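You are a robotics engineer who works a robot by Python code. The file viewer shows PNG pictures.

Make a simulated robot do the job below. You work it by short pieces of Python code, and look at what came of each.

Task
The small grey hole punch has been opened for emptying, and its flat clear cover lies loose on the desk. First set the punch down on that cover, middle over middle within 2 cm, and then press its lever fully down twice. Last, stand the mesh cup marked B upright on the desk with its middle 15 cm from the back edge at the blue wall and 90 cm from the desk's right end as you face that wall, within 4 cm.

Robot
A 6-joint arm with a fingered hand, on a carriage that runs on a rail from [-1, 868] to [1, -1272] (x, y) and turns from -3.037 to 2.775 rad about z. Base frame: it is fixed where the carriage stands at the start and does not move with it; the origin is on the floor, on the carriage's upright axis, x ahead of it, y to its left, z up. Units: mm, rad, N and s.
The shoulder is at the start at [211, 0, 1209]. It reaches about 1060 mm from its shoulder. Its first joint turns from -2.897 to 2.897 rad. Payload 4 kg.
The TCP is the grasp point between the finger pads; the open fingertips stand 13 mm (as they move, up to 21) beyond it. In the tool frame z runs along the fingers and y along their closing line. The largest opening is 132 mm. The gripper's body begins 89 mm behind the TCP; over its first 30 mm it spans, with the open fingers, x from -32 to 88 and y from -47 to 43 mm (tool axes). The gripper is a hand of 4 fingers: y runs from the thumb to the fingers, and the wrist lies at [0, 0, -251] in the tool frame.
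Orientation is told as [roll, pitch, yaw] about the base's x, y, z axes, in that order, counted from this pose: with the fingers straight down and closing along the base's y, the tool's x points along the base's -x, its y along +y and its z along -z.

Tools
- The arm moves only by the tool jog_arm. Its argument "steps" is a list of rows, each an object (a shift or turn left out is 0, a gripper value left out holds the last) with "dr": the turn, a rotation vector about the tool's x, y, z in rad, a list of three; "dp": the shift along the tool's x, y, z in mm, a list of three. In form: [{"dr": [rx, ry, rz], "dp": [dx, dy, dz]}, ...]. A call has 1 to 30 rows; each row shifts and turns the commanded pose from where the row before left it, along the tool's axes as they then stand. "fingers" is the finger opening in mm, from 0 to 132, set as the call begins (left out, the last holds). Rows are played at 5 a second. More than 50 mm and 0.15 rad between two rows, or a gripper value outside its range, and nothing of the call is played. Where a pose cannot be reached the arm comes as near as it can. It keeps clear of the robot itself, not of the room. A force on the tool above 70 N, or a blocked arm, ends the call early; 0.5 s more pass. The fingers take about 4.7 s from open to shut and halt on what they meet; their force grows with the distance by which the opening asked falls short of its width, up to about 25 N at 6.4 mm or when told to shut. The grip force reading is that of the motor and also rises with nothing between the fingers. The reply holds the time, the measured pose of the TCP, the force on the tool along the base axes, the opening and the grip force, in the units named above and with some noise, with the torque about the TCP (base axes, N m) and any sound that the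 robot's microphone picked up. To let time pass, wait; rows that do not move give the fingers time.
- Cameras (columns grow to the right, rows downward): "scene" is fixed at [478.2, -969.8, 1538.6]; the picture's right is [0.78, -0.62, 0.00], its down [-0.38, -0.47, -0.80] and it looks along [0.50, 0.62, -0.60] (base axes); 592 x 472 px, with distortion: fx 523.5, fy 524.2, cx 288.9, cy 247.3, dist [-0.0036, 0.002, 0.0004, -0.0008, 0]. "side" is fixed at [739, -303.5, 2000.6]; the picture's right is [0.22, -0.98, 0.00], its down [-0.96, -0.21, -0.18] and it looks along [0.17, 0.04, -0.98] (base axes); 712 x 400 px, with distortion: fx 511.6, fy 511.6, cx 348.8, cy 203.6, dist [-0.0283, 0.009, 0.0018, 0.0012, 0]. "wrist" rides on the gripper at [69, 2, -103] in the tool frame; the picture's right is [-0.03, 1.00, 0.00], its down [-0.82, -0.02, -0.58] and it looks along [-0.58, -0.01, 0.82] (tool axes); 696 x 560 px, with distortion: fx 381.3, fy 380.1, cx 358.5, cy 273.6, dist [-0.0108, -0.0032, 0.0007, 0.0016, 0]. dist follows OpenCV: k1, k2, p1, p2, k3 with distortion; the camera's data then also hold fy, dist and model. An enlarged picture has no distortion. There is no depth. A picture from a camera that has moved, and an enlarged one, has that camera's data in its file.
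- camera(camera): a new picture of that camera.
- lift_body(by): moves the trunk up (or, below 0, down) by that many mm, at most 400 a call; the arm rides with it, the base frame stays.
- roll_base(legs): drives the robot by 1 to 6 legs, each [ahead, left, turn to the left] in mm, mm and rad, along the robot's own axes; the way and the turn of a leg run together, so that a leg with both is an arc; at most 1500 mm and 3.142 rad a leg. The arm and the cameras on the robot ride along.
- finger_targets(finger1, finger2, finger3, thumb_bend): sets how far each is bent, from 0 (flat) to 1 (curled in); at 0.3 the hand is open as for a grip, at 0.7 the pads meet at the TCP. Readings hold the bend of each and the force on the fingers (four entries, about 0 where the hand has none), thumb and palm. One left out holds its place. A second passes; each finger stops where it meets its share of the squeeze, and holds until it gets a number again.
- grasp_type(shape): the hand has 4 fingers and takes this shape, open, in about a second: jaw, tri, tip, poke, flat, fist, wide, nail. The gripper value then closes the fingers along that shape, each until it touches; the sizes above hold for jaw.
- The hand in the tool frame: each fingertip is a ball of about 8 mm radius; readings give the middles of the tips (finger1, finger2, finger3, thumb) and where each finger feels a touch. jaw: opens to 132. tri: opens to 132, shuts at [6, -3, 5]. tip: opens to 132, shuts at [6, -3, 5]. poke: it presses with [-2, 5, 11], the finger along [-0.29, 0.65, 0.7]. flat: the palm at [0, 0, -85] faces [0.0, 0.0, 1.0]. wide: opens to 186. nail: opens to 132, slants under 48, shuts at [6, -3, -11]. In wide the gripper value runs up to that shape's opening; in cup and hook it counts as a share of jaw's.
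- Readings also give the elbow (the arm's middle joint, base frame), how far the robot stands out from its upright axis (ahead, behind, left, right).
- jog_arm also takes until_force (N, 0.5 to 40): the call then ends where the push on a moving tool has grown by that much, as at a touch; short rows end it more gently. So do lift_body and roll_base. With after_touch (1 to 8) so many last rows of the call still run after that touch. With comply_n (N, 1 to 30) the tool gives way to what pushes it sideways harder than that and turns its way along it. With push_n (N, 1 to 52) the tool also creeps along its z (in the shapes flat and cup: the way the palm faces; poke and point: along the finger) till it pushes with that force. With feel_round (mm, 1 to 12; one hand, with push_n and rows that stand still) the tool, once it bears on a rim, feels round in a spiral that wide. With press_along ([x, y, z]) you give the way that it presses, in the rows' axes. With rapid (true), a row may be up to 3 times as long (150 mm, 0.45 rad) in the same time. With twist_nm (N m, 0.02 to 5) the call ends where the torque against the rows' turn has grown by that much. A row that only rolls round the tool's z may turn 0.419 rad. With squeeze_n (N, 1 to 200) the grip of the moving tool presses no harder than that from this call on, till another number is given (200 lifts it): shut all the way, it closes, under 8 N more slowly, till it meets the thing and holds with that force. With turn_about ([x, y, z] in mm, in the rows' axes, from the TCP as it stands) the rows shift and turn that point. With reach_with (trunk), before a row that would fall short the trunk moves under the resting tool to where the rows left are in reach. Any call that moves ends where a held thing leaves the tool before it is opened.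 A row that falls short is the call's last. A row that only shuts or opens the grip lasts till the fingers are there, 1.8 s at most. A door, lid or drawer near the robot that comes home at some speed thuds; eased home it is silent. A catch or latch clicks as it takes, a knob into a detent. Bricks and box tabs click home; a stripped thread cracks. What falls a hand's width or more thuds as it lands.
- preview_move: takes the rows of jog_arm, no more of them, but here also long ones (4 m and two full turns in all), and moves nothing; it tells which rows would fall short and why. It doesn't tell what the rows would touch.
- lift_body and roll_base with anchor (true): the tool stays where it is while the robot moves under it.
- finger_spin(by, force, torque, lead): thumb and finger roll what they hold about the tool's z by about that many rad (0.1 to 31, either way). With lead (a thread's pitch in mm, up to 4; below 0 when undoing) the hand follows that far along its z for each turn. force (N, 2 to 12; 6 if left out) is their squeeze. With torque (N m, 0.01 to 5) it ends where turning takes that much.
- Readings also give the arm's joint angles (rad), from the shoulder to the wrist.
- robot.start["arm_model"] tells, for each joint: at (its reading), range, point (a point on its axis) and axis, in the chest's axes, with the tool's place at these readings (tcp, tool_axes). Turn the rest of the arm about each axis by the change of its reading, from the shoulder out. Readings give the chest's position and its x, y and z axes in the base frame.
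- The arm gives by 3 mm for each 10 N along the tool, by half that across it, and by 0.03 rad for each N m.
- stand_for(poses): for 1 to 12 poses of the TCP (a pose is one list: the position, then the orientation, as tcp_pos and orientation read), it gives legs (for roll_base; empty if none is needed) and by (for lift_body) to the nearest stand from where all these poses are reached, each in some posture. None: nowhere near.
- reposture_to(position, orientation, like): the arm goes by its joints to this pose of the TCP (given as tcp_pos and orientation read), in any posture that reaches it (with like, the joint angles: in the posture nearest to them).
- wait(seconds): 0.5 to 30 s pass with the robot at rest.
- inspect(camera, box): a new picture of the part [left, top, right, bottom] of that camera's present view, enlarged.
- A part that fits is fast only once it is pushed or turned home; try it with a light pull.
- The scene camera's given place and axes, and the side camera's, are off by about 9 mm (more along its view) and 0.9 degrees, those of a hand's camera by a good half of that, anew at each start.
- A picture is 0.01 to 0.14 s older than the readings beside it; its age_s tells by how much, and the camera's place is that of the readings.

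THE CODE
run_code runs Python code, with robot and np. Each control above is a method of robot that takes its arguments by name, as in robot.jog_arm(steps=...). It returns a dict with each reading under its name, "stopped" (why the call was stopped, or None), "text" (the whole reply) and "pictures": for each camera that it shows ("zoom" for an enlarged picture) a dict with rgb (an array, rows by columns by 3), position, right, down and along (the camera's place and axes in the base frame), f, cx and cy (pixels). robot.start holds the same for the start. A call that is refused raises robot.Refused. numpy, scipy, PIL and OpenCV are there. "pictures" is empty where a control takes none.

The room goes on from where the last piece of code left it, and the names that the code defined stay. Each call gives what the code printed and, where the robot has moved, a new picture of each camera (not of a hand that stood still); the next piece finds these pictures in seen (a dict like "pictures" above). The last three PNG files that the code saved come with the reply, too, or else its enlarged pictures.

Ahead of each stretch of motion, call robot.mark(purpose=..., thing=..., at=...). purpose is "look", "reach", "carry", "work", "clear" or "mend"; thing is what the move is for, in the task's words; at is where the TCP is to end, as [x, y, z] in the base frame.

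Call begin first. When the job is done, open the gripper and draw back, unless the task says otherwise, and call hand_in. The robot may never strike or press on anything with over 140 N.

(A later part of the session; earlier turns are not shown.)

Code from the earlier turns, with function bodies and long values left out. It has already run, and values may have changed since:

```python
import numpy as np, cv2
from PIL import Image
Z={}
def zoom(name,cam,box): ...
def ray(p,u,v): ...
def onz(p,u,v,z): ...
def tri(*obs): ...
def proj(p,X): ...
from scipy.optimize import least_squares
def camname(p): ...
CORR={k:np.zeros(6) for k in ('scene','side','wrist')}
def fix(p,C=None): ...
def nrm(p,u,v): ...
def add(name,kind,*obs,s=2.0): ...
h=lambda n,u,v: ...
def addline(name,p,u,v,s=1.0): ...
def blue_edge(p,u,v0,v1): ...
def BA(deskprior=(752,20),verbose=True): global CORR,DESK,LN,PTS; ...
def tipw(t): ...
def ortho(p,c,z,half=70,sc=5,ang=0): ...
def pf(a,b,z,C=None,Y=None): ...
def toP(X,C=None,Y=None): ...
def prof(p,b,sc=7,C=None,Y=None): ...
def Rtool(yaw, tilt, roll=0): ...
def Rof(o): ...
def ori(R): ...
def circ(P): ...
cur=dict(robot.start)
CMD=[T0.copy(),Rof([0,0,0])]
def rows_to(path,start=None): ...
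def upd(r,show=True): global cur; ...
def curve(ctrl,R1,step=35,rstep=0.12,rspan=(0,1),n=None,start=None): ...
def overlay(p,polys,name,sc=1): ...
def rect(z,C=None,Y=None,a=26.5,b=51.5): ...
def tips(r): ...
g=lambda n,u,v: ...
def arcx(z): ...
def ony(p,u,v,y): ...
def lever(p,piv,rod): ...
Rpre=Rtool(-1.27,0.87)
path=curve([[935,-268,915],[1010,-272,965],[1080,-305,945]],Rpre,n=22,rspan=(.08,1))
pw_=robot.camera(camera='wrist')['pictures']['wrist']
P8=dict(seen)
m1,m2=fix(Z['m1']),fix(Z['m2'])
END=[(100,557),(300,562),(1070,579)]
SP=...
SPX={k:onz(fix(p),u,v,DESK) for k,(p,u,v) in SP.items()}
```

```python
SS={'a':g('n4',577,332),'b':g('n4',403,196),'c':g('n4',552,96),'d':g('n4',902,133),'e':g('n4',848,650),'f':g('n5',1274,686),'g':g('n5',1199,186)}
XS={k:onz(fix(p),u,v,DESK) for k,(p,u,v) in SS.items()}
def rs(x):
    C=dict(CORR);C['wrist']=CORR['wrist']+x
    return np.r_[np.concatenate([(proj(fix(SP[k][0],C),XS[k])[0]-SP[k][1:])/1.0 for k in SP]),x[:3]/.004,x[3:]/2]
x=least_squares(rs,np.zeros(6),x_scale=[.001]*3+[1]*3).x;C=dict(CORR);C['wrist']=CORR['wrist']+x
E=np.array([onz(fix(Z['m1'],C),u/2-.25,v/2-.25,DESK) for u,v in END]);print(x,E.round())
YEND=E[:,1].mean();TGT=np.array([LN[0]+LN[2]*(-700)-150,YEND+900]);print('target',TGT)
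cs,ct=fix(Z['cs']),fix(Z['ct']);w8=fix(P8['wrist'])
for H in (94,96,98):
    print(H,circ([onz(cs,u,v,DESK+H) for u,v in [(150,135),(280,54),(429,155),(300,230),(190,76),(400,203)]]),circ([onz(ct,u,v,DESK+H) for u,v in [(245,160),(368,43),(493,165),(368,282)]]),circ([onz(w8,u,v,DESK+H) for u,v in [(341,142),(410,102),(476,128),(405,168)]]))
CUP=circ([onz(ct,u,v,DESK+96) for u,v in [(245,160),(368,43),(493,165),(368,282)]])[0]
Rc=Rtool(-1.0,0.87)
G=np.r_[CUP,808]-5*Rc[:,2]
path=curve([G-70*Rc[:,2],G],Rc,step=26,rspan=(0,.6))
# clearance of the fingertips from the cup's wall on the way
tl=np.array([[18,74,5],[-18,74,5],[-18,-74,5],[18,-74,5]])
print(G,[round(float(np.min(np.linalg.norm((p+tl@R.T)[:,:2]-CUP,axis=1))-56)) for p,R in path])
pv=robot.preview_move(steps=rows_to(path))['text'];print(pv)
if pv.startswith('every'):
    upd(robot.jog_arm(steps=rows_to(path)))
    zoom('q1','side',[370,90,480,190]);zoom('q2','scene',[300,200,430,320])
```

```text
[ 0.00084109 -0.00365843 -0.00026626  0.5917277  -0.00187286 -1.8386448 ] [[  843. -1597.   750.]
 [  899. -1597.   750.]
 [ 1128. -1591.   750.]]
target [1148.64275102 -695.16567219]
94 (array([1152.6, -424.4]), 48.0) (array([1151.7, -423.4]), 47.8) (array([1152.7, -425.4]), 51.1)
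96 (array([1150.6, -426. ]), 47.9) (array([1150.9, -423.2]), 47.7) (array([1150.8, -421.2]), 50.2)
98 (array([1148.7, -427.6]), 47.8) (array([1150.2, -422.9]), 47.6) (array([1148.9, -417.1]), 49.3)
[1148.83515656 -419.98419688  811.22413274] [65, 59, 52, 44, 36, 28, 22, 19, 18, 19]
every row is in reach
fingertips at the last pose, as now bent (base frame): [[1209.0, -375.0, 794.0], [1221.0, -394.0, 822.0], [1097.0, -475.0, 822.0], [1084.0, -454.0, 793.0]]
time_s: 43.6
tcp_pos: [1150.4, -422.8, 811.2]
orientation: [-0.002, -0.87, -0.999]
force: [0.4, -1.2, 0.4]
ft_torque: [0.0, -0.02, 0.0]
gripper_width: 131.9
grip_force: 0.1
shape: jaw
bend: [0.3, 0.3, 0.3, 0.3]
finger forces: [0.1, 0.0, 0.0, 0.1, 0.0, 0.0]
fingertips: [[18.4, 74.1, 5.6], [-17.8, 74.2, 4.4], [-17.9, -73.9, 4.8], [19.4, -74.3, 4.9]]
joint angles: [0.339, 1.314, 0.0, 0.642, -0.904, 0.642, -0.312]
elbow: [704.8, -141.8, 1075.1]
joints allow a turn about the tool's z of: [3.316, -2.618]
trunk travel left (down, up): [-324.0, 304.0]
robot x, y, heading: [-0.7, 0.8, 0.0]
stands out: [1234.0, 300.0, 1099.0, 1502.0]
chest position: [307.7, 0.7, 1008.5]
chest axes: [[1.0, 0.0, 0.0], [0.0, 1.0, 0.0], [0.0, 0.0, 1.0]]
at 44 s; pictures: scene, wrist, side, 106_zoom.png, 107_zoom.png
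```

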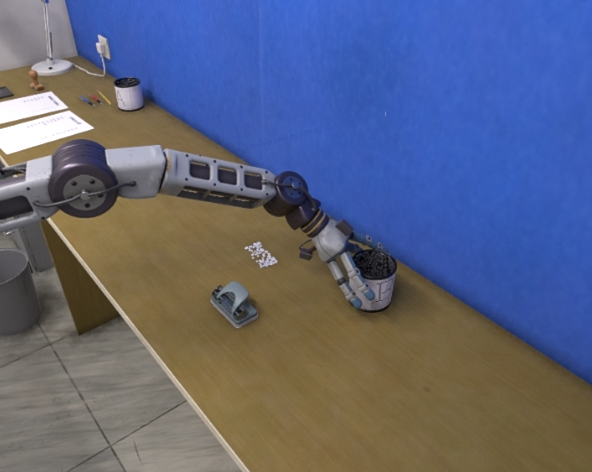

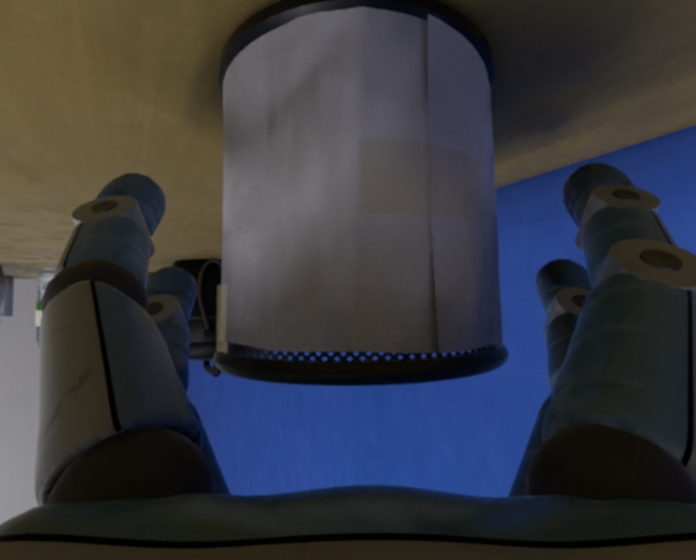

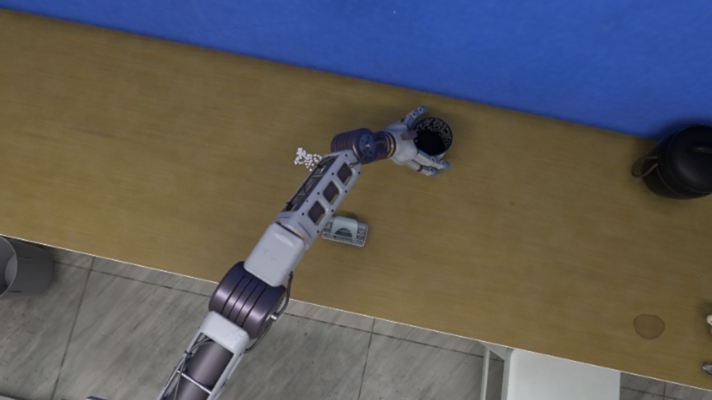

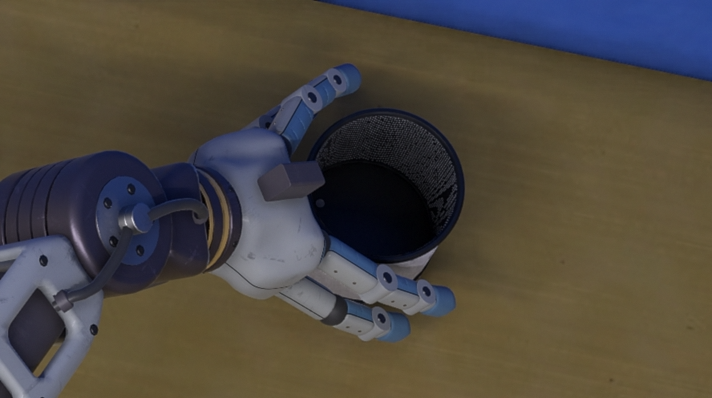

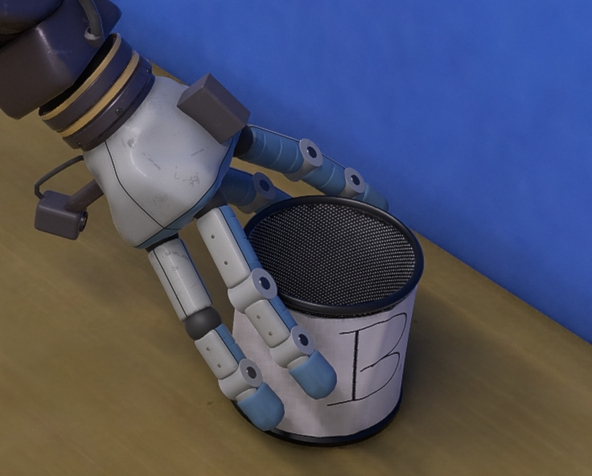

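```python
P9=dict(seen);r9=cur
upd(robot.jog_arm(steps=[{}],fingers=78,squeeze_n=10))
zoom('q3','scene',[300,200,430,320])
d=np.r_[TGT-CUP,0];print(d)
for Rt in (Rc,Rtool(-0.9,.87),Rtool(-0.7,.87)):
    print(robot.preview_move(steps=rows_to([(CMD[0]+[0,0,40],Rc),(CMD[0]+d+[0,0,40],Rt),(CMD[0]+d,Rt)]))['text'][:260])
```

```text
time_s: 45.3
tcp_pos: [1150.5, -422.7, 811.5]
orientation: [0.0, -0.87, -0.999]
force: [0.3, 0.7, -0.1]
mean force: [-0.13, -0.02, 0.23]
ft_torque: [0.0, 0.03, 0.01]
gripper_width: 85.8
grip_force: 10.2
shape: jaw
bend: [0.45, 0.45, 0.44, 0.44]
finger forces: [7.7, 8.1, 9.7, 0.1, 6.1, 0.0]
fingertips: [[19.1, 49.0, 5.2], [-17.8, 49.5, 4.8], [-17.4, -51.8, 4.2], [19.1, -53.2, 6.0]]
touch: [[17.8, 43.0, 5.5], [-18.0, 43.3, 5.0], [-17.7, -47.0, 4.3], [17.9, -46.9, 6.0]]
joint angles: [0.339, 1.314, 0.0, 0.644, -0.904, 0.641, -0.311]
elbow: [704.8, -141.8, 1075.1]
joints allow a turn about the tool's z of: [3.316, -2.618]
trunk travel left (down, up): [-324.0, 304.0]
robot x, y, heading: [-0.7, 0.8, 0.0]
stands out: [1215.0, 300.0, 1099.0, 1502.0]
chest position: [307.7, 0.7, 1008.5]
chest axes: [[1.0, 0.0, 0.0], [0.0, 1.0, 0.0], [0.0, 0.0, 1.0]]
[  -2.25724898 -271.96567219    0.        ]
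would fall short: row 2, 3 (row 2: the arm is stretched; short by 213.0 mm and 0.0 rad; no clear posture reaches the last pose from here; with reach_with the robot looks for a place from which the rows are in reach)
fingertips at the last pose, as now bent (ba
would fall short: row 2, 3 (row 2: the arm is stretched; short by 208.0 mm and 0.087 rad; no clear posture reaches the last pose from here; with reach_with the robot looks for a place from which the rows are in reach)
fingertips at the last pose, as now bent (
would fall short: row 2, 3 (row 2: the arm is stretched; short by 192.0 mm and 0.209 rad; no clear posture reaches the last pose from here; with reach_with the robot looks for a place from which the rows are in reach)
fingertips at the last pose, as now bent (
at 45 s; pictures: scene, wrist, side, 110_zoom.png
```

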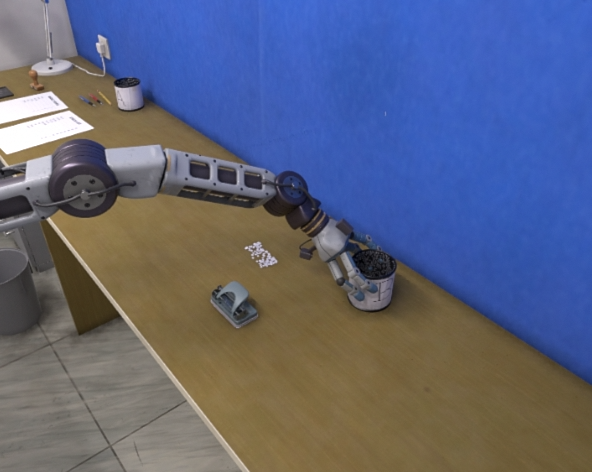

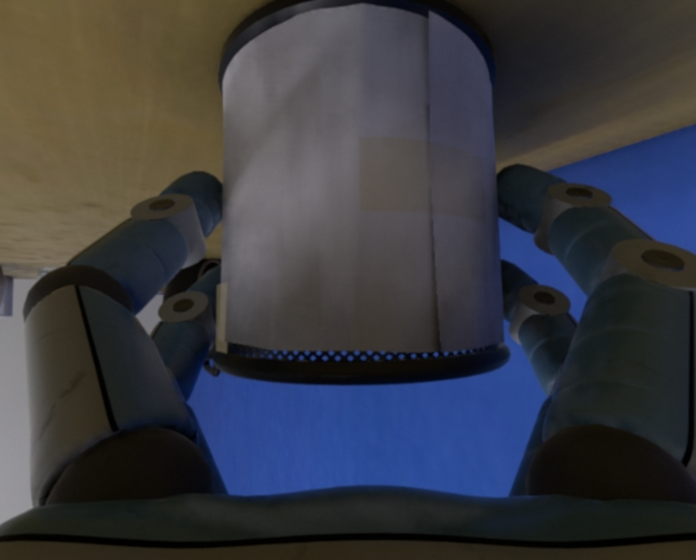

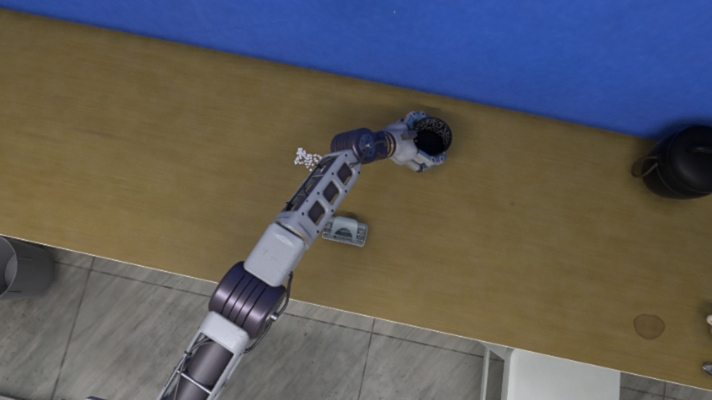

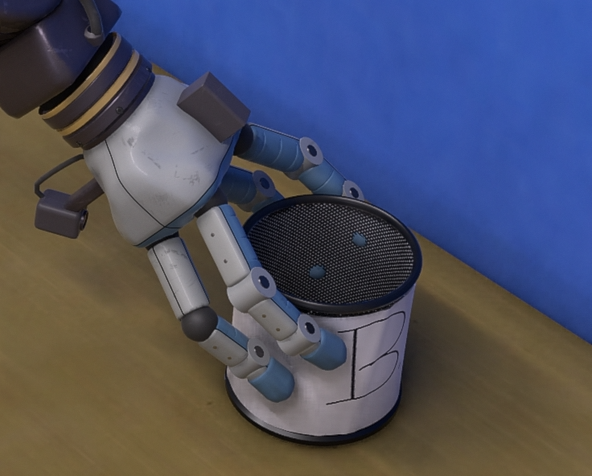

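```python
G0=CMD[0].copy()
robot.mark(purpose='carry',thing='mesh cup marked B',at=(G0+d).round().tolist())
r=upd(robot.jog_arm(steps=rows_to([(G0+[0,0,z],Rc) for z in (6,17,29,36)])))
if r['stopped'] is None and r['gripper_width']>80:
    upd(robot.roll_base(legs=[[0,float(d[1]),0]]))
zoom('q4','scene',[380,250,560,410]);zoom('q5','side',[480,110,610,220])
```

```text
time_s: 46.4
tcp_pos: [1150.8, -422.1, 846.9]
orientation: [-0.002, -0.87, -0.999]
force: [-0.2, -0.2, -0.3]
ft_torque: [-0.03, -0.03, -0.02]
gripper_width: 85.4
grip_force: 10.6
shape: jaw
bend: [0.45, 0.45, 0.44, 0.44]
finger forces: [7.5, 8.1, 9.6, 0.0, 6.3, 0.0]
fingertips: [[19.1, 49.0, 5.2], [-17.8, 49.5, 4.8], [-17.4, -51.8, 4.2], [19.1, -53.2, 6.0]]
touch: [[17.1, 42.8, 5.8], [-18.1, 44.9, 5.0], [-17.9, -46.8, 3.8], [18.0, -46.8, 5.4]]
joint angles: [0.337, 1.262, 0.0, 0.658, -0.866, 0.665, -0.36]
elbow: [698.8, -138.8, 1100.0]
joints allow a turn about the tool's z of: [3.316, -2.618]
trunk travel left (down, up): [-324.0, 304.0]
robot x, y, heading: [-0.7, 0.8, 0.0]
stands out: [1214.0, 300.0, 1099.0, 1502.0]
chest position: [307.7, 0.7, 1008.5]
chest axes: [[1.0, 0.0, -0.0001], [0.0, 1.0, 0.0], [0.0001, 0.0, 1.0]]
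time_s: 48.2
tcp_pos: [1150.8, -695.7, 847.8]
orientation: [0.0, -0.871, -0.997]
force: [0.6, -0.8, -1.1]
ft_torque: [0.01, 0.02, 0.0]
gripper_width: 85.4
grip_force: 9.8
shape: jaw
bend: [0.45, 0.45, 0.44, 0.44]
finger forces: [7.5, 8.2, 9.5, 0.0, 6.2, 0.1]
fingertips: [[19.1, 49.0, 5.2], [-17.8, 49.5, 4.8], [-17.4, -51.8, 4.2], [19.1, -53.2, 6.0]]
touch: [[18.2, 42.6, 5.8], [-17.9, 44.1, 4.9], [-18.2, -47.2, 4.8], [17.9, -47.0, 6.3]]
joint angles: [0.339, 1.26, 0.0, 0.66, -0.866, 0.665, -0.36]
elbow: [697.9, -413.2, 1102.1]
trunk travel left (down, up): [-324.0, 304.0]
robot x, y, heading: [0.9, -276.5, 0.001]
stands out: [1214.0, 300.0, 1373.0, 1227.0]
chest position: [306.5, -273.8, 1009.9]
chest axes: [[1.0, 0.0014, 0.0], [-0.0014, 1.0, 0.0003], [0.0, -0.0003, 1.0]]
at 48 s; pictures: scene, wrist, side, 117_zoom.png, 118_zoom.png
```

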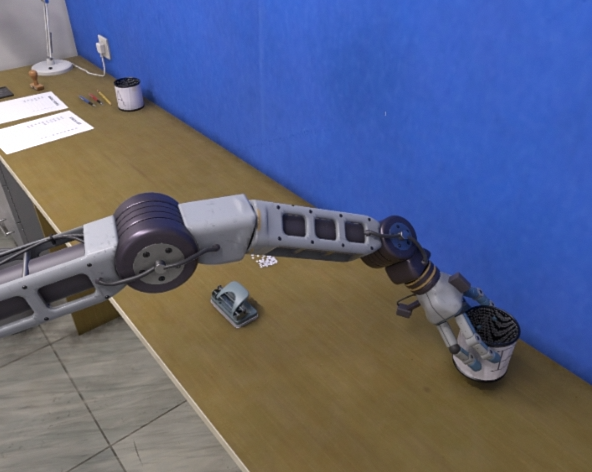

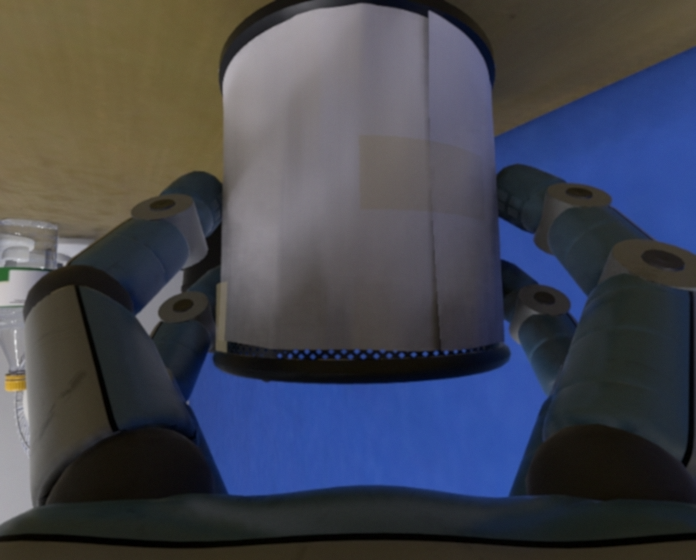

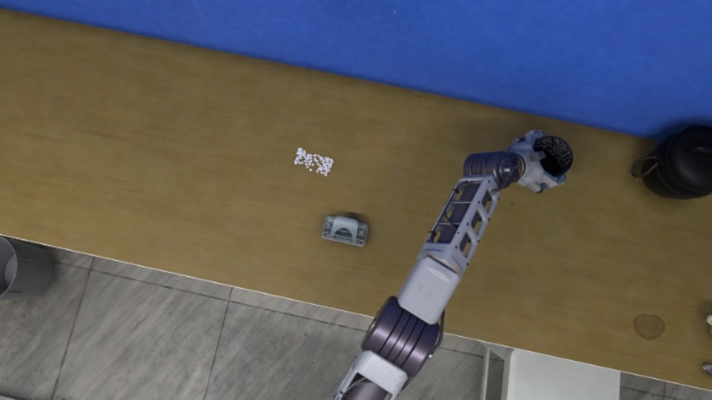

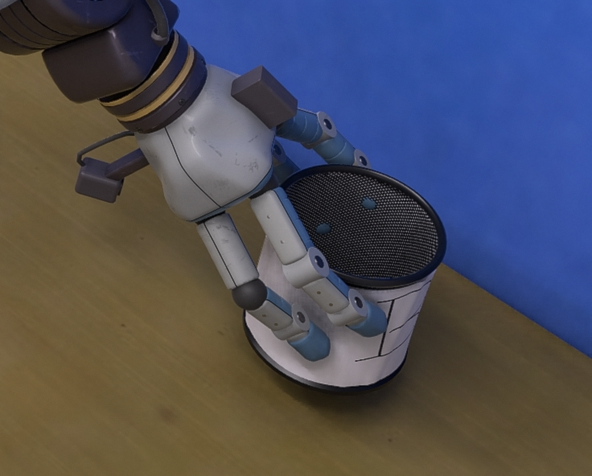

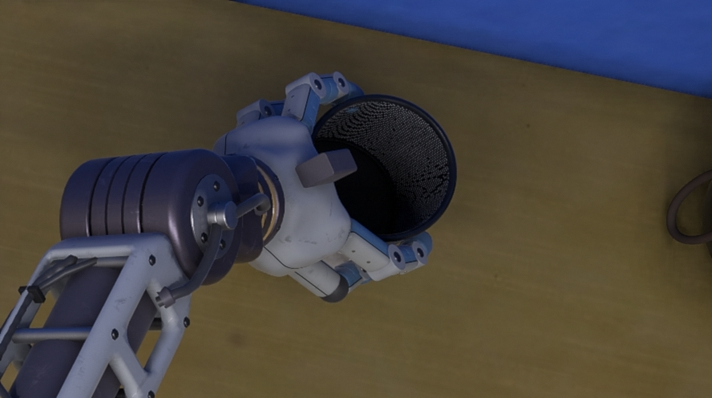

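```python
P10=dict(seen)
zoom('r1','wrist',[20,195,120,275])
print('end, 2nd view',[onz(fix(P10['wrist']),u,v,DESK).round() for u,v in [(64,236),(80,238)]])
path=[([1149,-695,z],Rc) for z in (838,826,818,814.5,813,812,811,810,809,808)]
upd(robot.jog_arm(steps=rows_to(path),until_force=3))
overlay(Z['r1'],[[[1000,YEND,DESK],[1299,YEND,DESK]]],'o1.png',1)
```

```text
end, 2nd view [array([ 1003., -1330.,   750.]), array([ 1023., -1341.,   750.])]
time_s: 51.4
tcp_pos: [1149.2, -693.3, 810.9]
orientation: [-0.001, -0.868, -0.996]
force: [-0.7, 0.5, 0.6]
ft_torque: [0.06, 0.03, 0.01]
gripper_width: 85.1
grip_force: 10.3
shape: jaw
bend: [0.45, 0.45, 0.43, 0.44]
finger forces: [7.8, 8.1, 9.8, 0.1, 6.2, 0.1]
fingertips: [[19.1, 49.0, 5.2], [-17.8, 49.5, 4.8], [-17.4, -51.8, 4.2], [19.0, -52.2, 4.8]]
touch: [[18.0, 43.9, 5.3], [-18.0, 43.1, 4.6], [-17.9, -47.5, 4.5], [18.2, -47.4, 6.9]]
joint angles: [0.337, 1.302, 0.0, 0.668, -0.918, 0.634, -0.293]
elbow: [705.2, -414.3, 1082.5]
joints allow a turn about the tool's z of: [3.316, -2.618]
trunk travel left (down, up): [-324.0, 304.0]
robot x, y, heading: [0.9, -276.4, 0.001]
stands out: [1213.0, 300.0, 1373.0, 1227.0]
chest position: [306.5, -273.3, 1009.9]
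chest axes: [[1.0, 0.0014, 0.0], [-0.0014, 1.0, 0.0], [0.0, 0.0, 1.0]]
stopped in row 10: the force on the tool changed by as much as was asked; the commanded pose now lies on the row's line, as far along as the tool got
at 51 s; pictures: scene, wrist, side, o1.png
```

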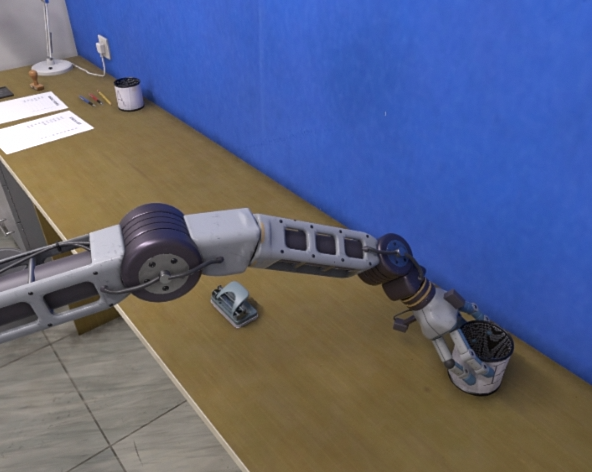

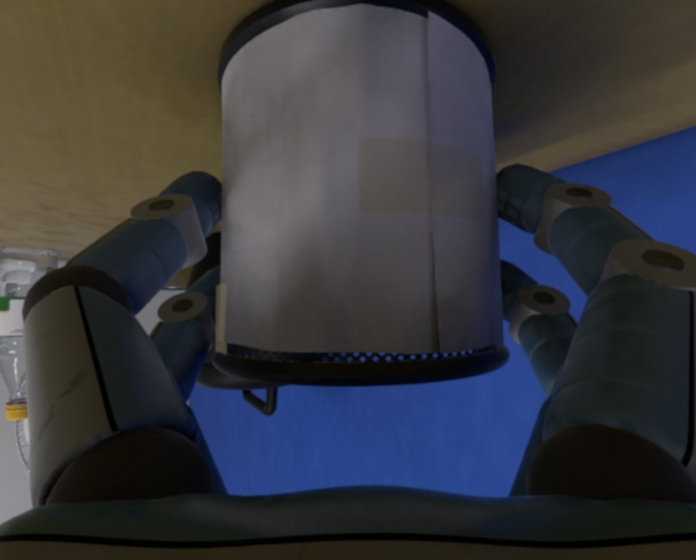

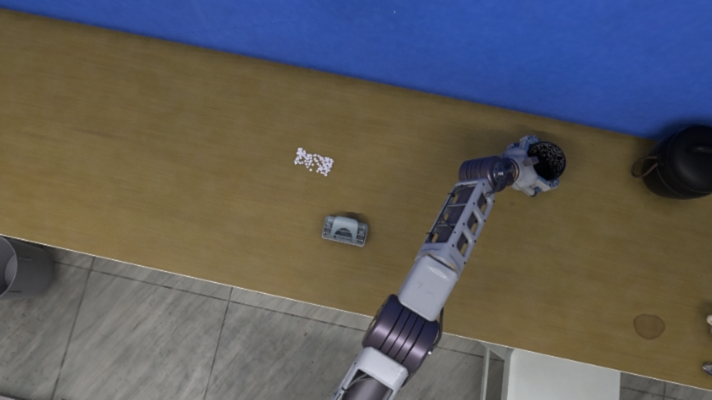

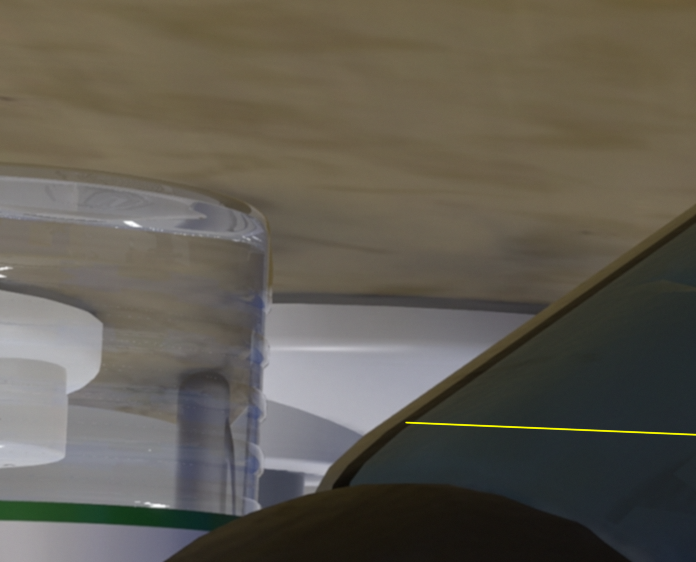

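```python
p=CMD[0].copy();R=CMD[1].copy()
robot.mark(purpose='clear',thing='mesh cup marked B',at=[1070,-575,950])
path=[(p,R)]*4+curve([p-80*Rc[:,2],[1070,-575,950]],Rtool(-1.22,.87),step=28,rspan=(.45,1))
upd(robot.jog_arm(steps=rows_to(path),fingers=132,squeeze_n=200))
zoom('s1','side',[505,125,585,200]);zoom('s2','scene',[430,305,530,410]);zoom('s3','wrist',[150,165,330,310])
overlay(Z['s3'],[[[715,YEND,DESK],[1299,YEND,DESK]]],'o1.png',2)
th=np.linspace(0,2*np.pi,60);ring=lambda z:np.c_[TGT[0]+48*np.cos(th),TGT[1]+48*np.sin(th),np.full(60,DESK+z)]
overlay(Z['s1'],[ring(96),ring(2)],'o2.png');overlay(Z['s2'],[ring(96),ring(2)],'o3.png')
```

```text
time_s: 56.1
tcp_pos: [1070.2, -573.5, 949.8]
orientation: [0.006, -0.868, -1.223]
force: [-0.2, -0.3, 0.0]
ft_torque: [-0.05, 0.03, -0.03]
gripper_width: 132.0
grip_force: 0.0
shape: jaw
bend: [0.29, 0.3, 0.29, 0.3]
finger forces: [0.1, 0.0, 0.1, 0.0, 0.1, 0.0]
fingertips: [[18.4, 73.3, 5.1], [-17.2, 74.1, 6.1], [-17.8, -74.1, 5.7], [18.9, -74.7, 4.2]]
joint angles: [0.171, 0.881, 0.0, 1.164, -1.028, 0.881, 0.084]
elbow: [658.2, -335.1, 1248.4]
joints allow a turn about the tool's z of: [2.793, -2.967]
trunk travel left (down, up): [-324.0, 304.0]
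robot x, y, heading: [0.9, -276.4, 0.001]
stands out: [1156.0, 300.0, 1373.0, 1227.0]
chest position: [306.5, -273.4, 1009.9]
chest axes: [[1.0, 0.0013, 0.0], [-0.0013, 1.0, 0.0], [0.0, 0.0, 1.0]]
at 56 s; pictures: scene, wrist, side, o1.png, o2.png, o3.png
```

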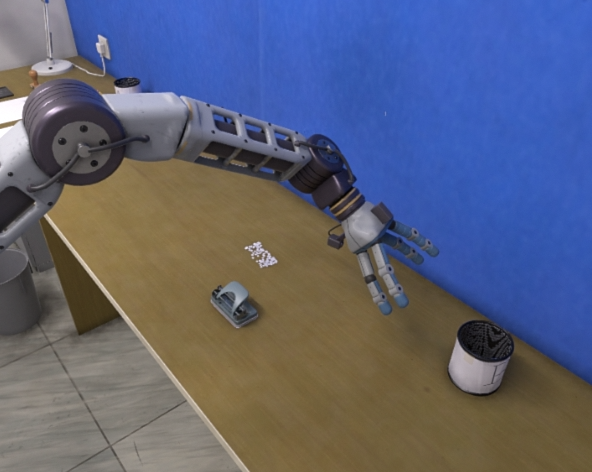

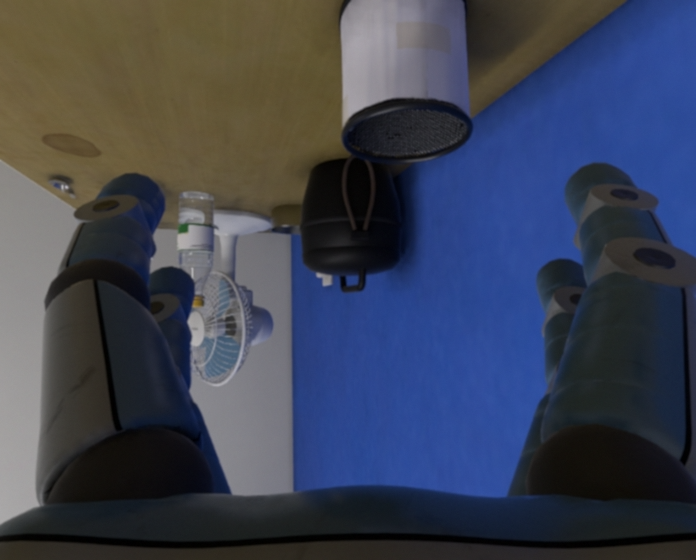

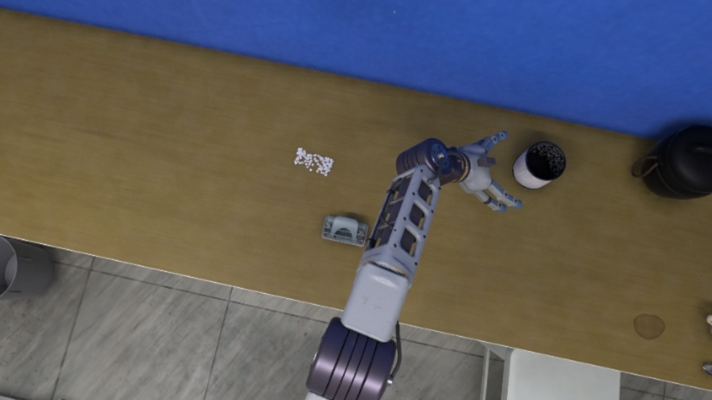

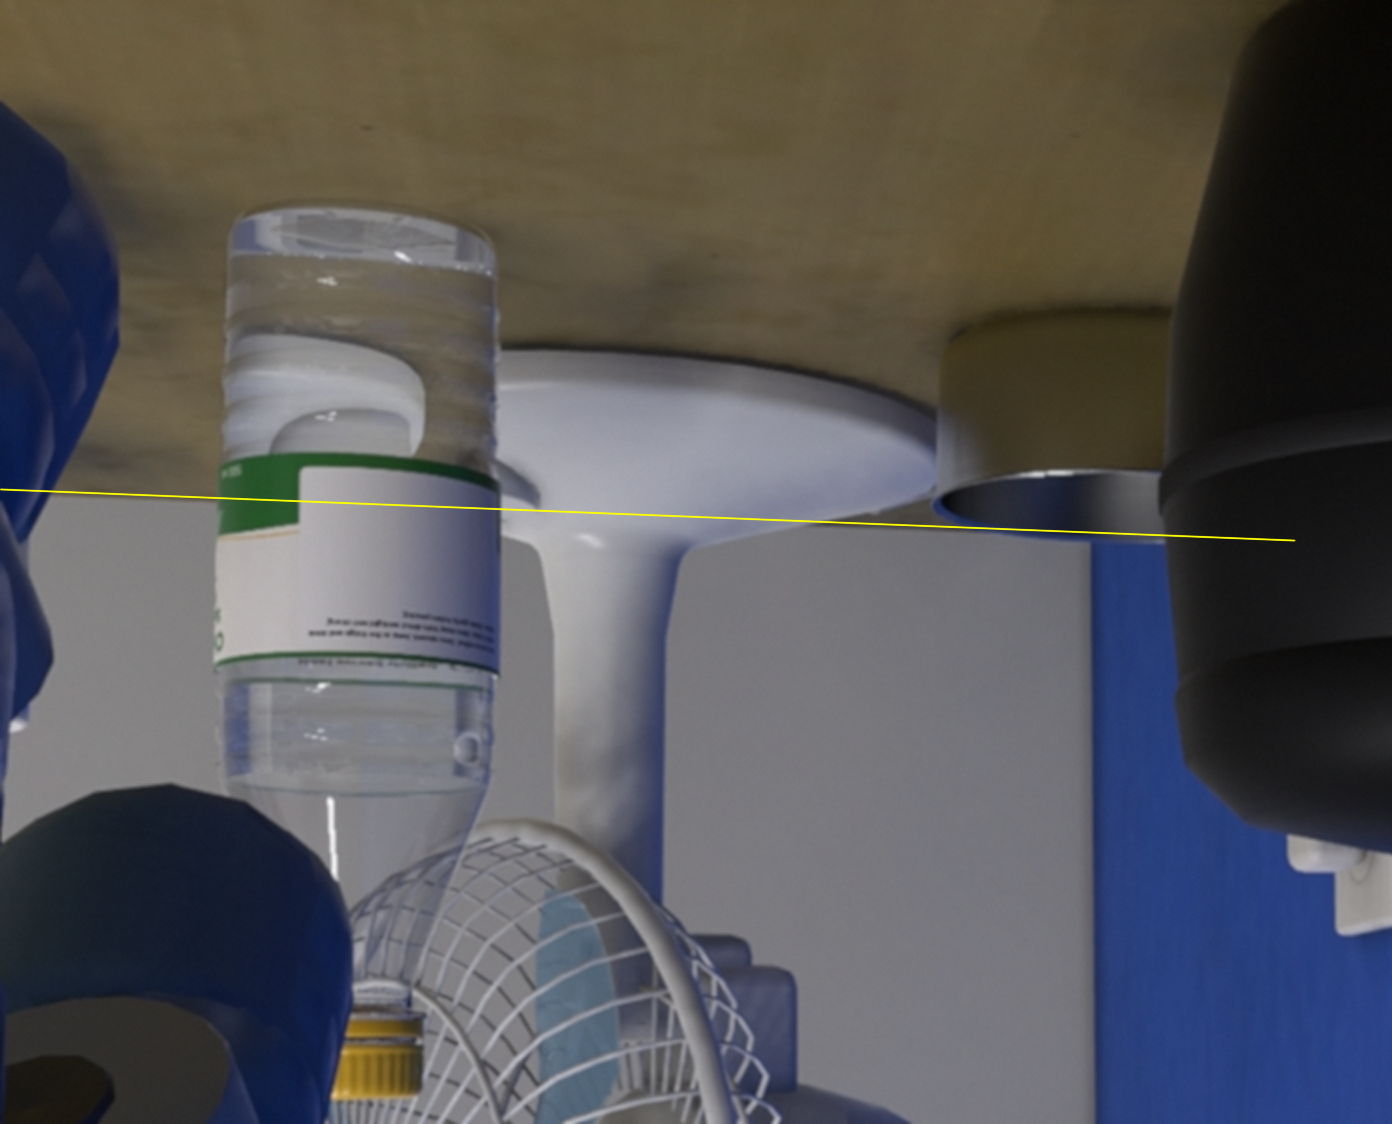

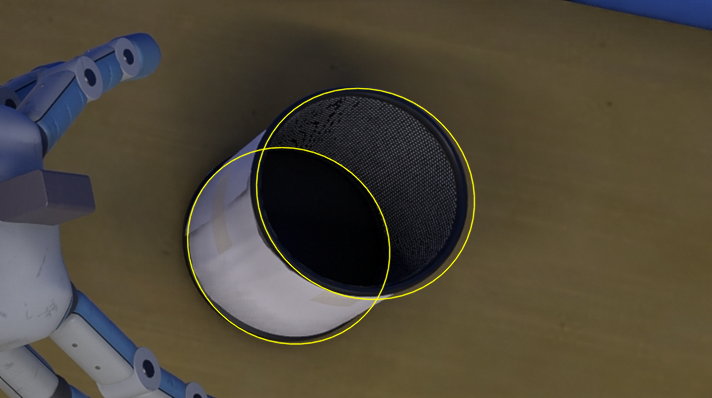

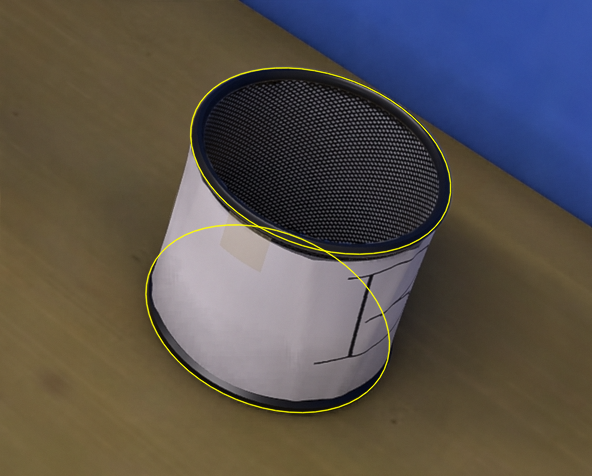

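```python
S2={'f':g('s3',367,127),'g':g('s3',1074,135)}
def rs2(x):
    C=dict(CORR);C['wrist']=CORR['wrist']+x
    return np.r_[np.concatenate([(proj(fix(S2[k][0],C),XS[k])[0]-S2[k][1:]) for k in S2]),x[:3]/.004,x[3:]/2]
x=least_squares(rs2,np.zeros(6),x_scale=[.001]*3+[1]*3).x;C=dict(CORR);C['wrist']=CORR['wrist']+x
E2=np.array([onz(fix(Z['s3'],C),u/2-.25,v/2-.25,DESK) for u,v in [(70,497),(200,502),(900,530)]])
c2=circ([onz(fix(Z['s1']),u,v,DESK+96) for u,v in [(251,185),(352,87),(468,200),(368,297)]])[0]
print('end',E2[:,1].round(),'cup',c2,'from back',LN[0]+LN[2]*c2[1]-c2[0],'from right end',c2[1]-E2[:,1].mean(),c2[1]-YEND)
zoom('t1','side',[315,205,375,255]);zoom('t2','scene',[205,272,265,332]);zoom('t3','side',[280,135,350,190])
```

```text
end [-1594. -1594. -1594.] cup [1148.8 -692.7] from back 149.8487119723361 from right end 901.0820547565836 902.4656721904691
at 56 s; pictures: 128_zoom.png, 129_zoom.png, 130_zoom.png
```

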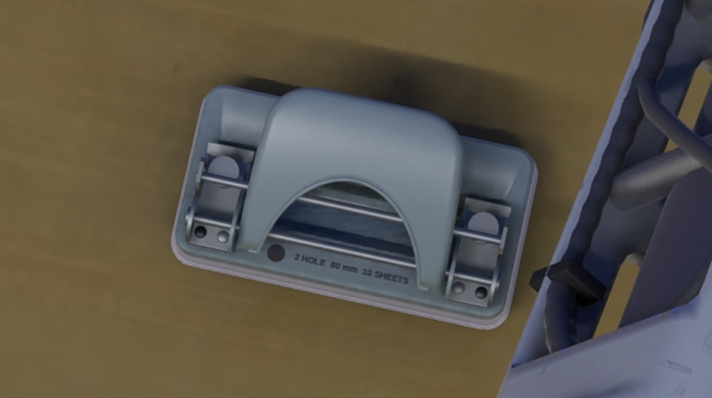

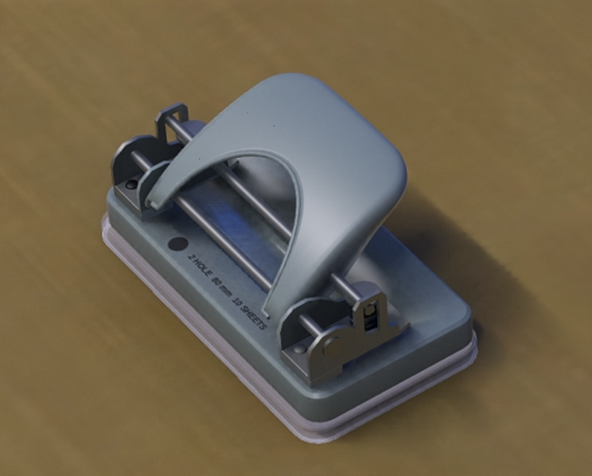

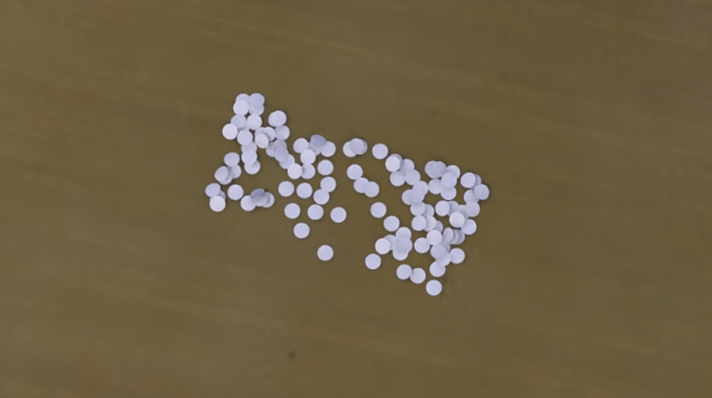

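Request:
hand_in()

```text
Handed in.
```

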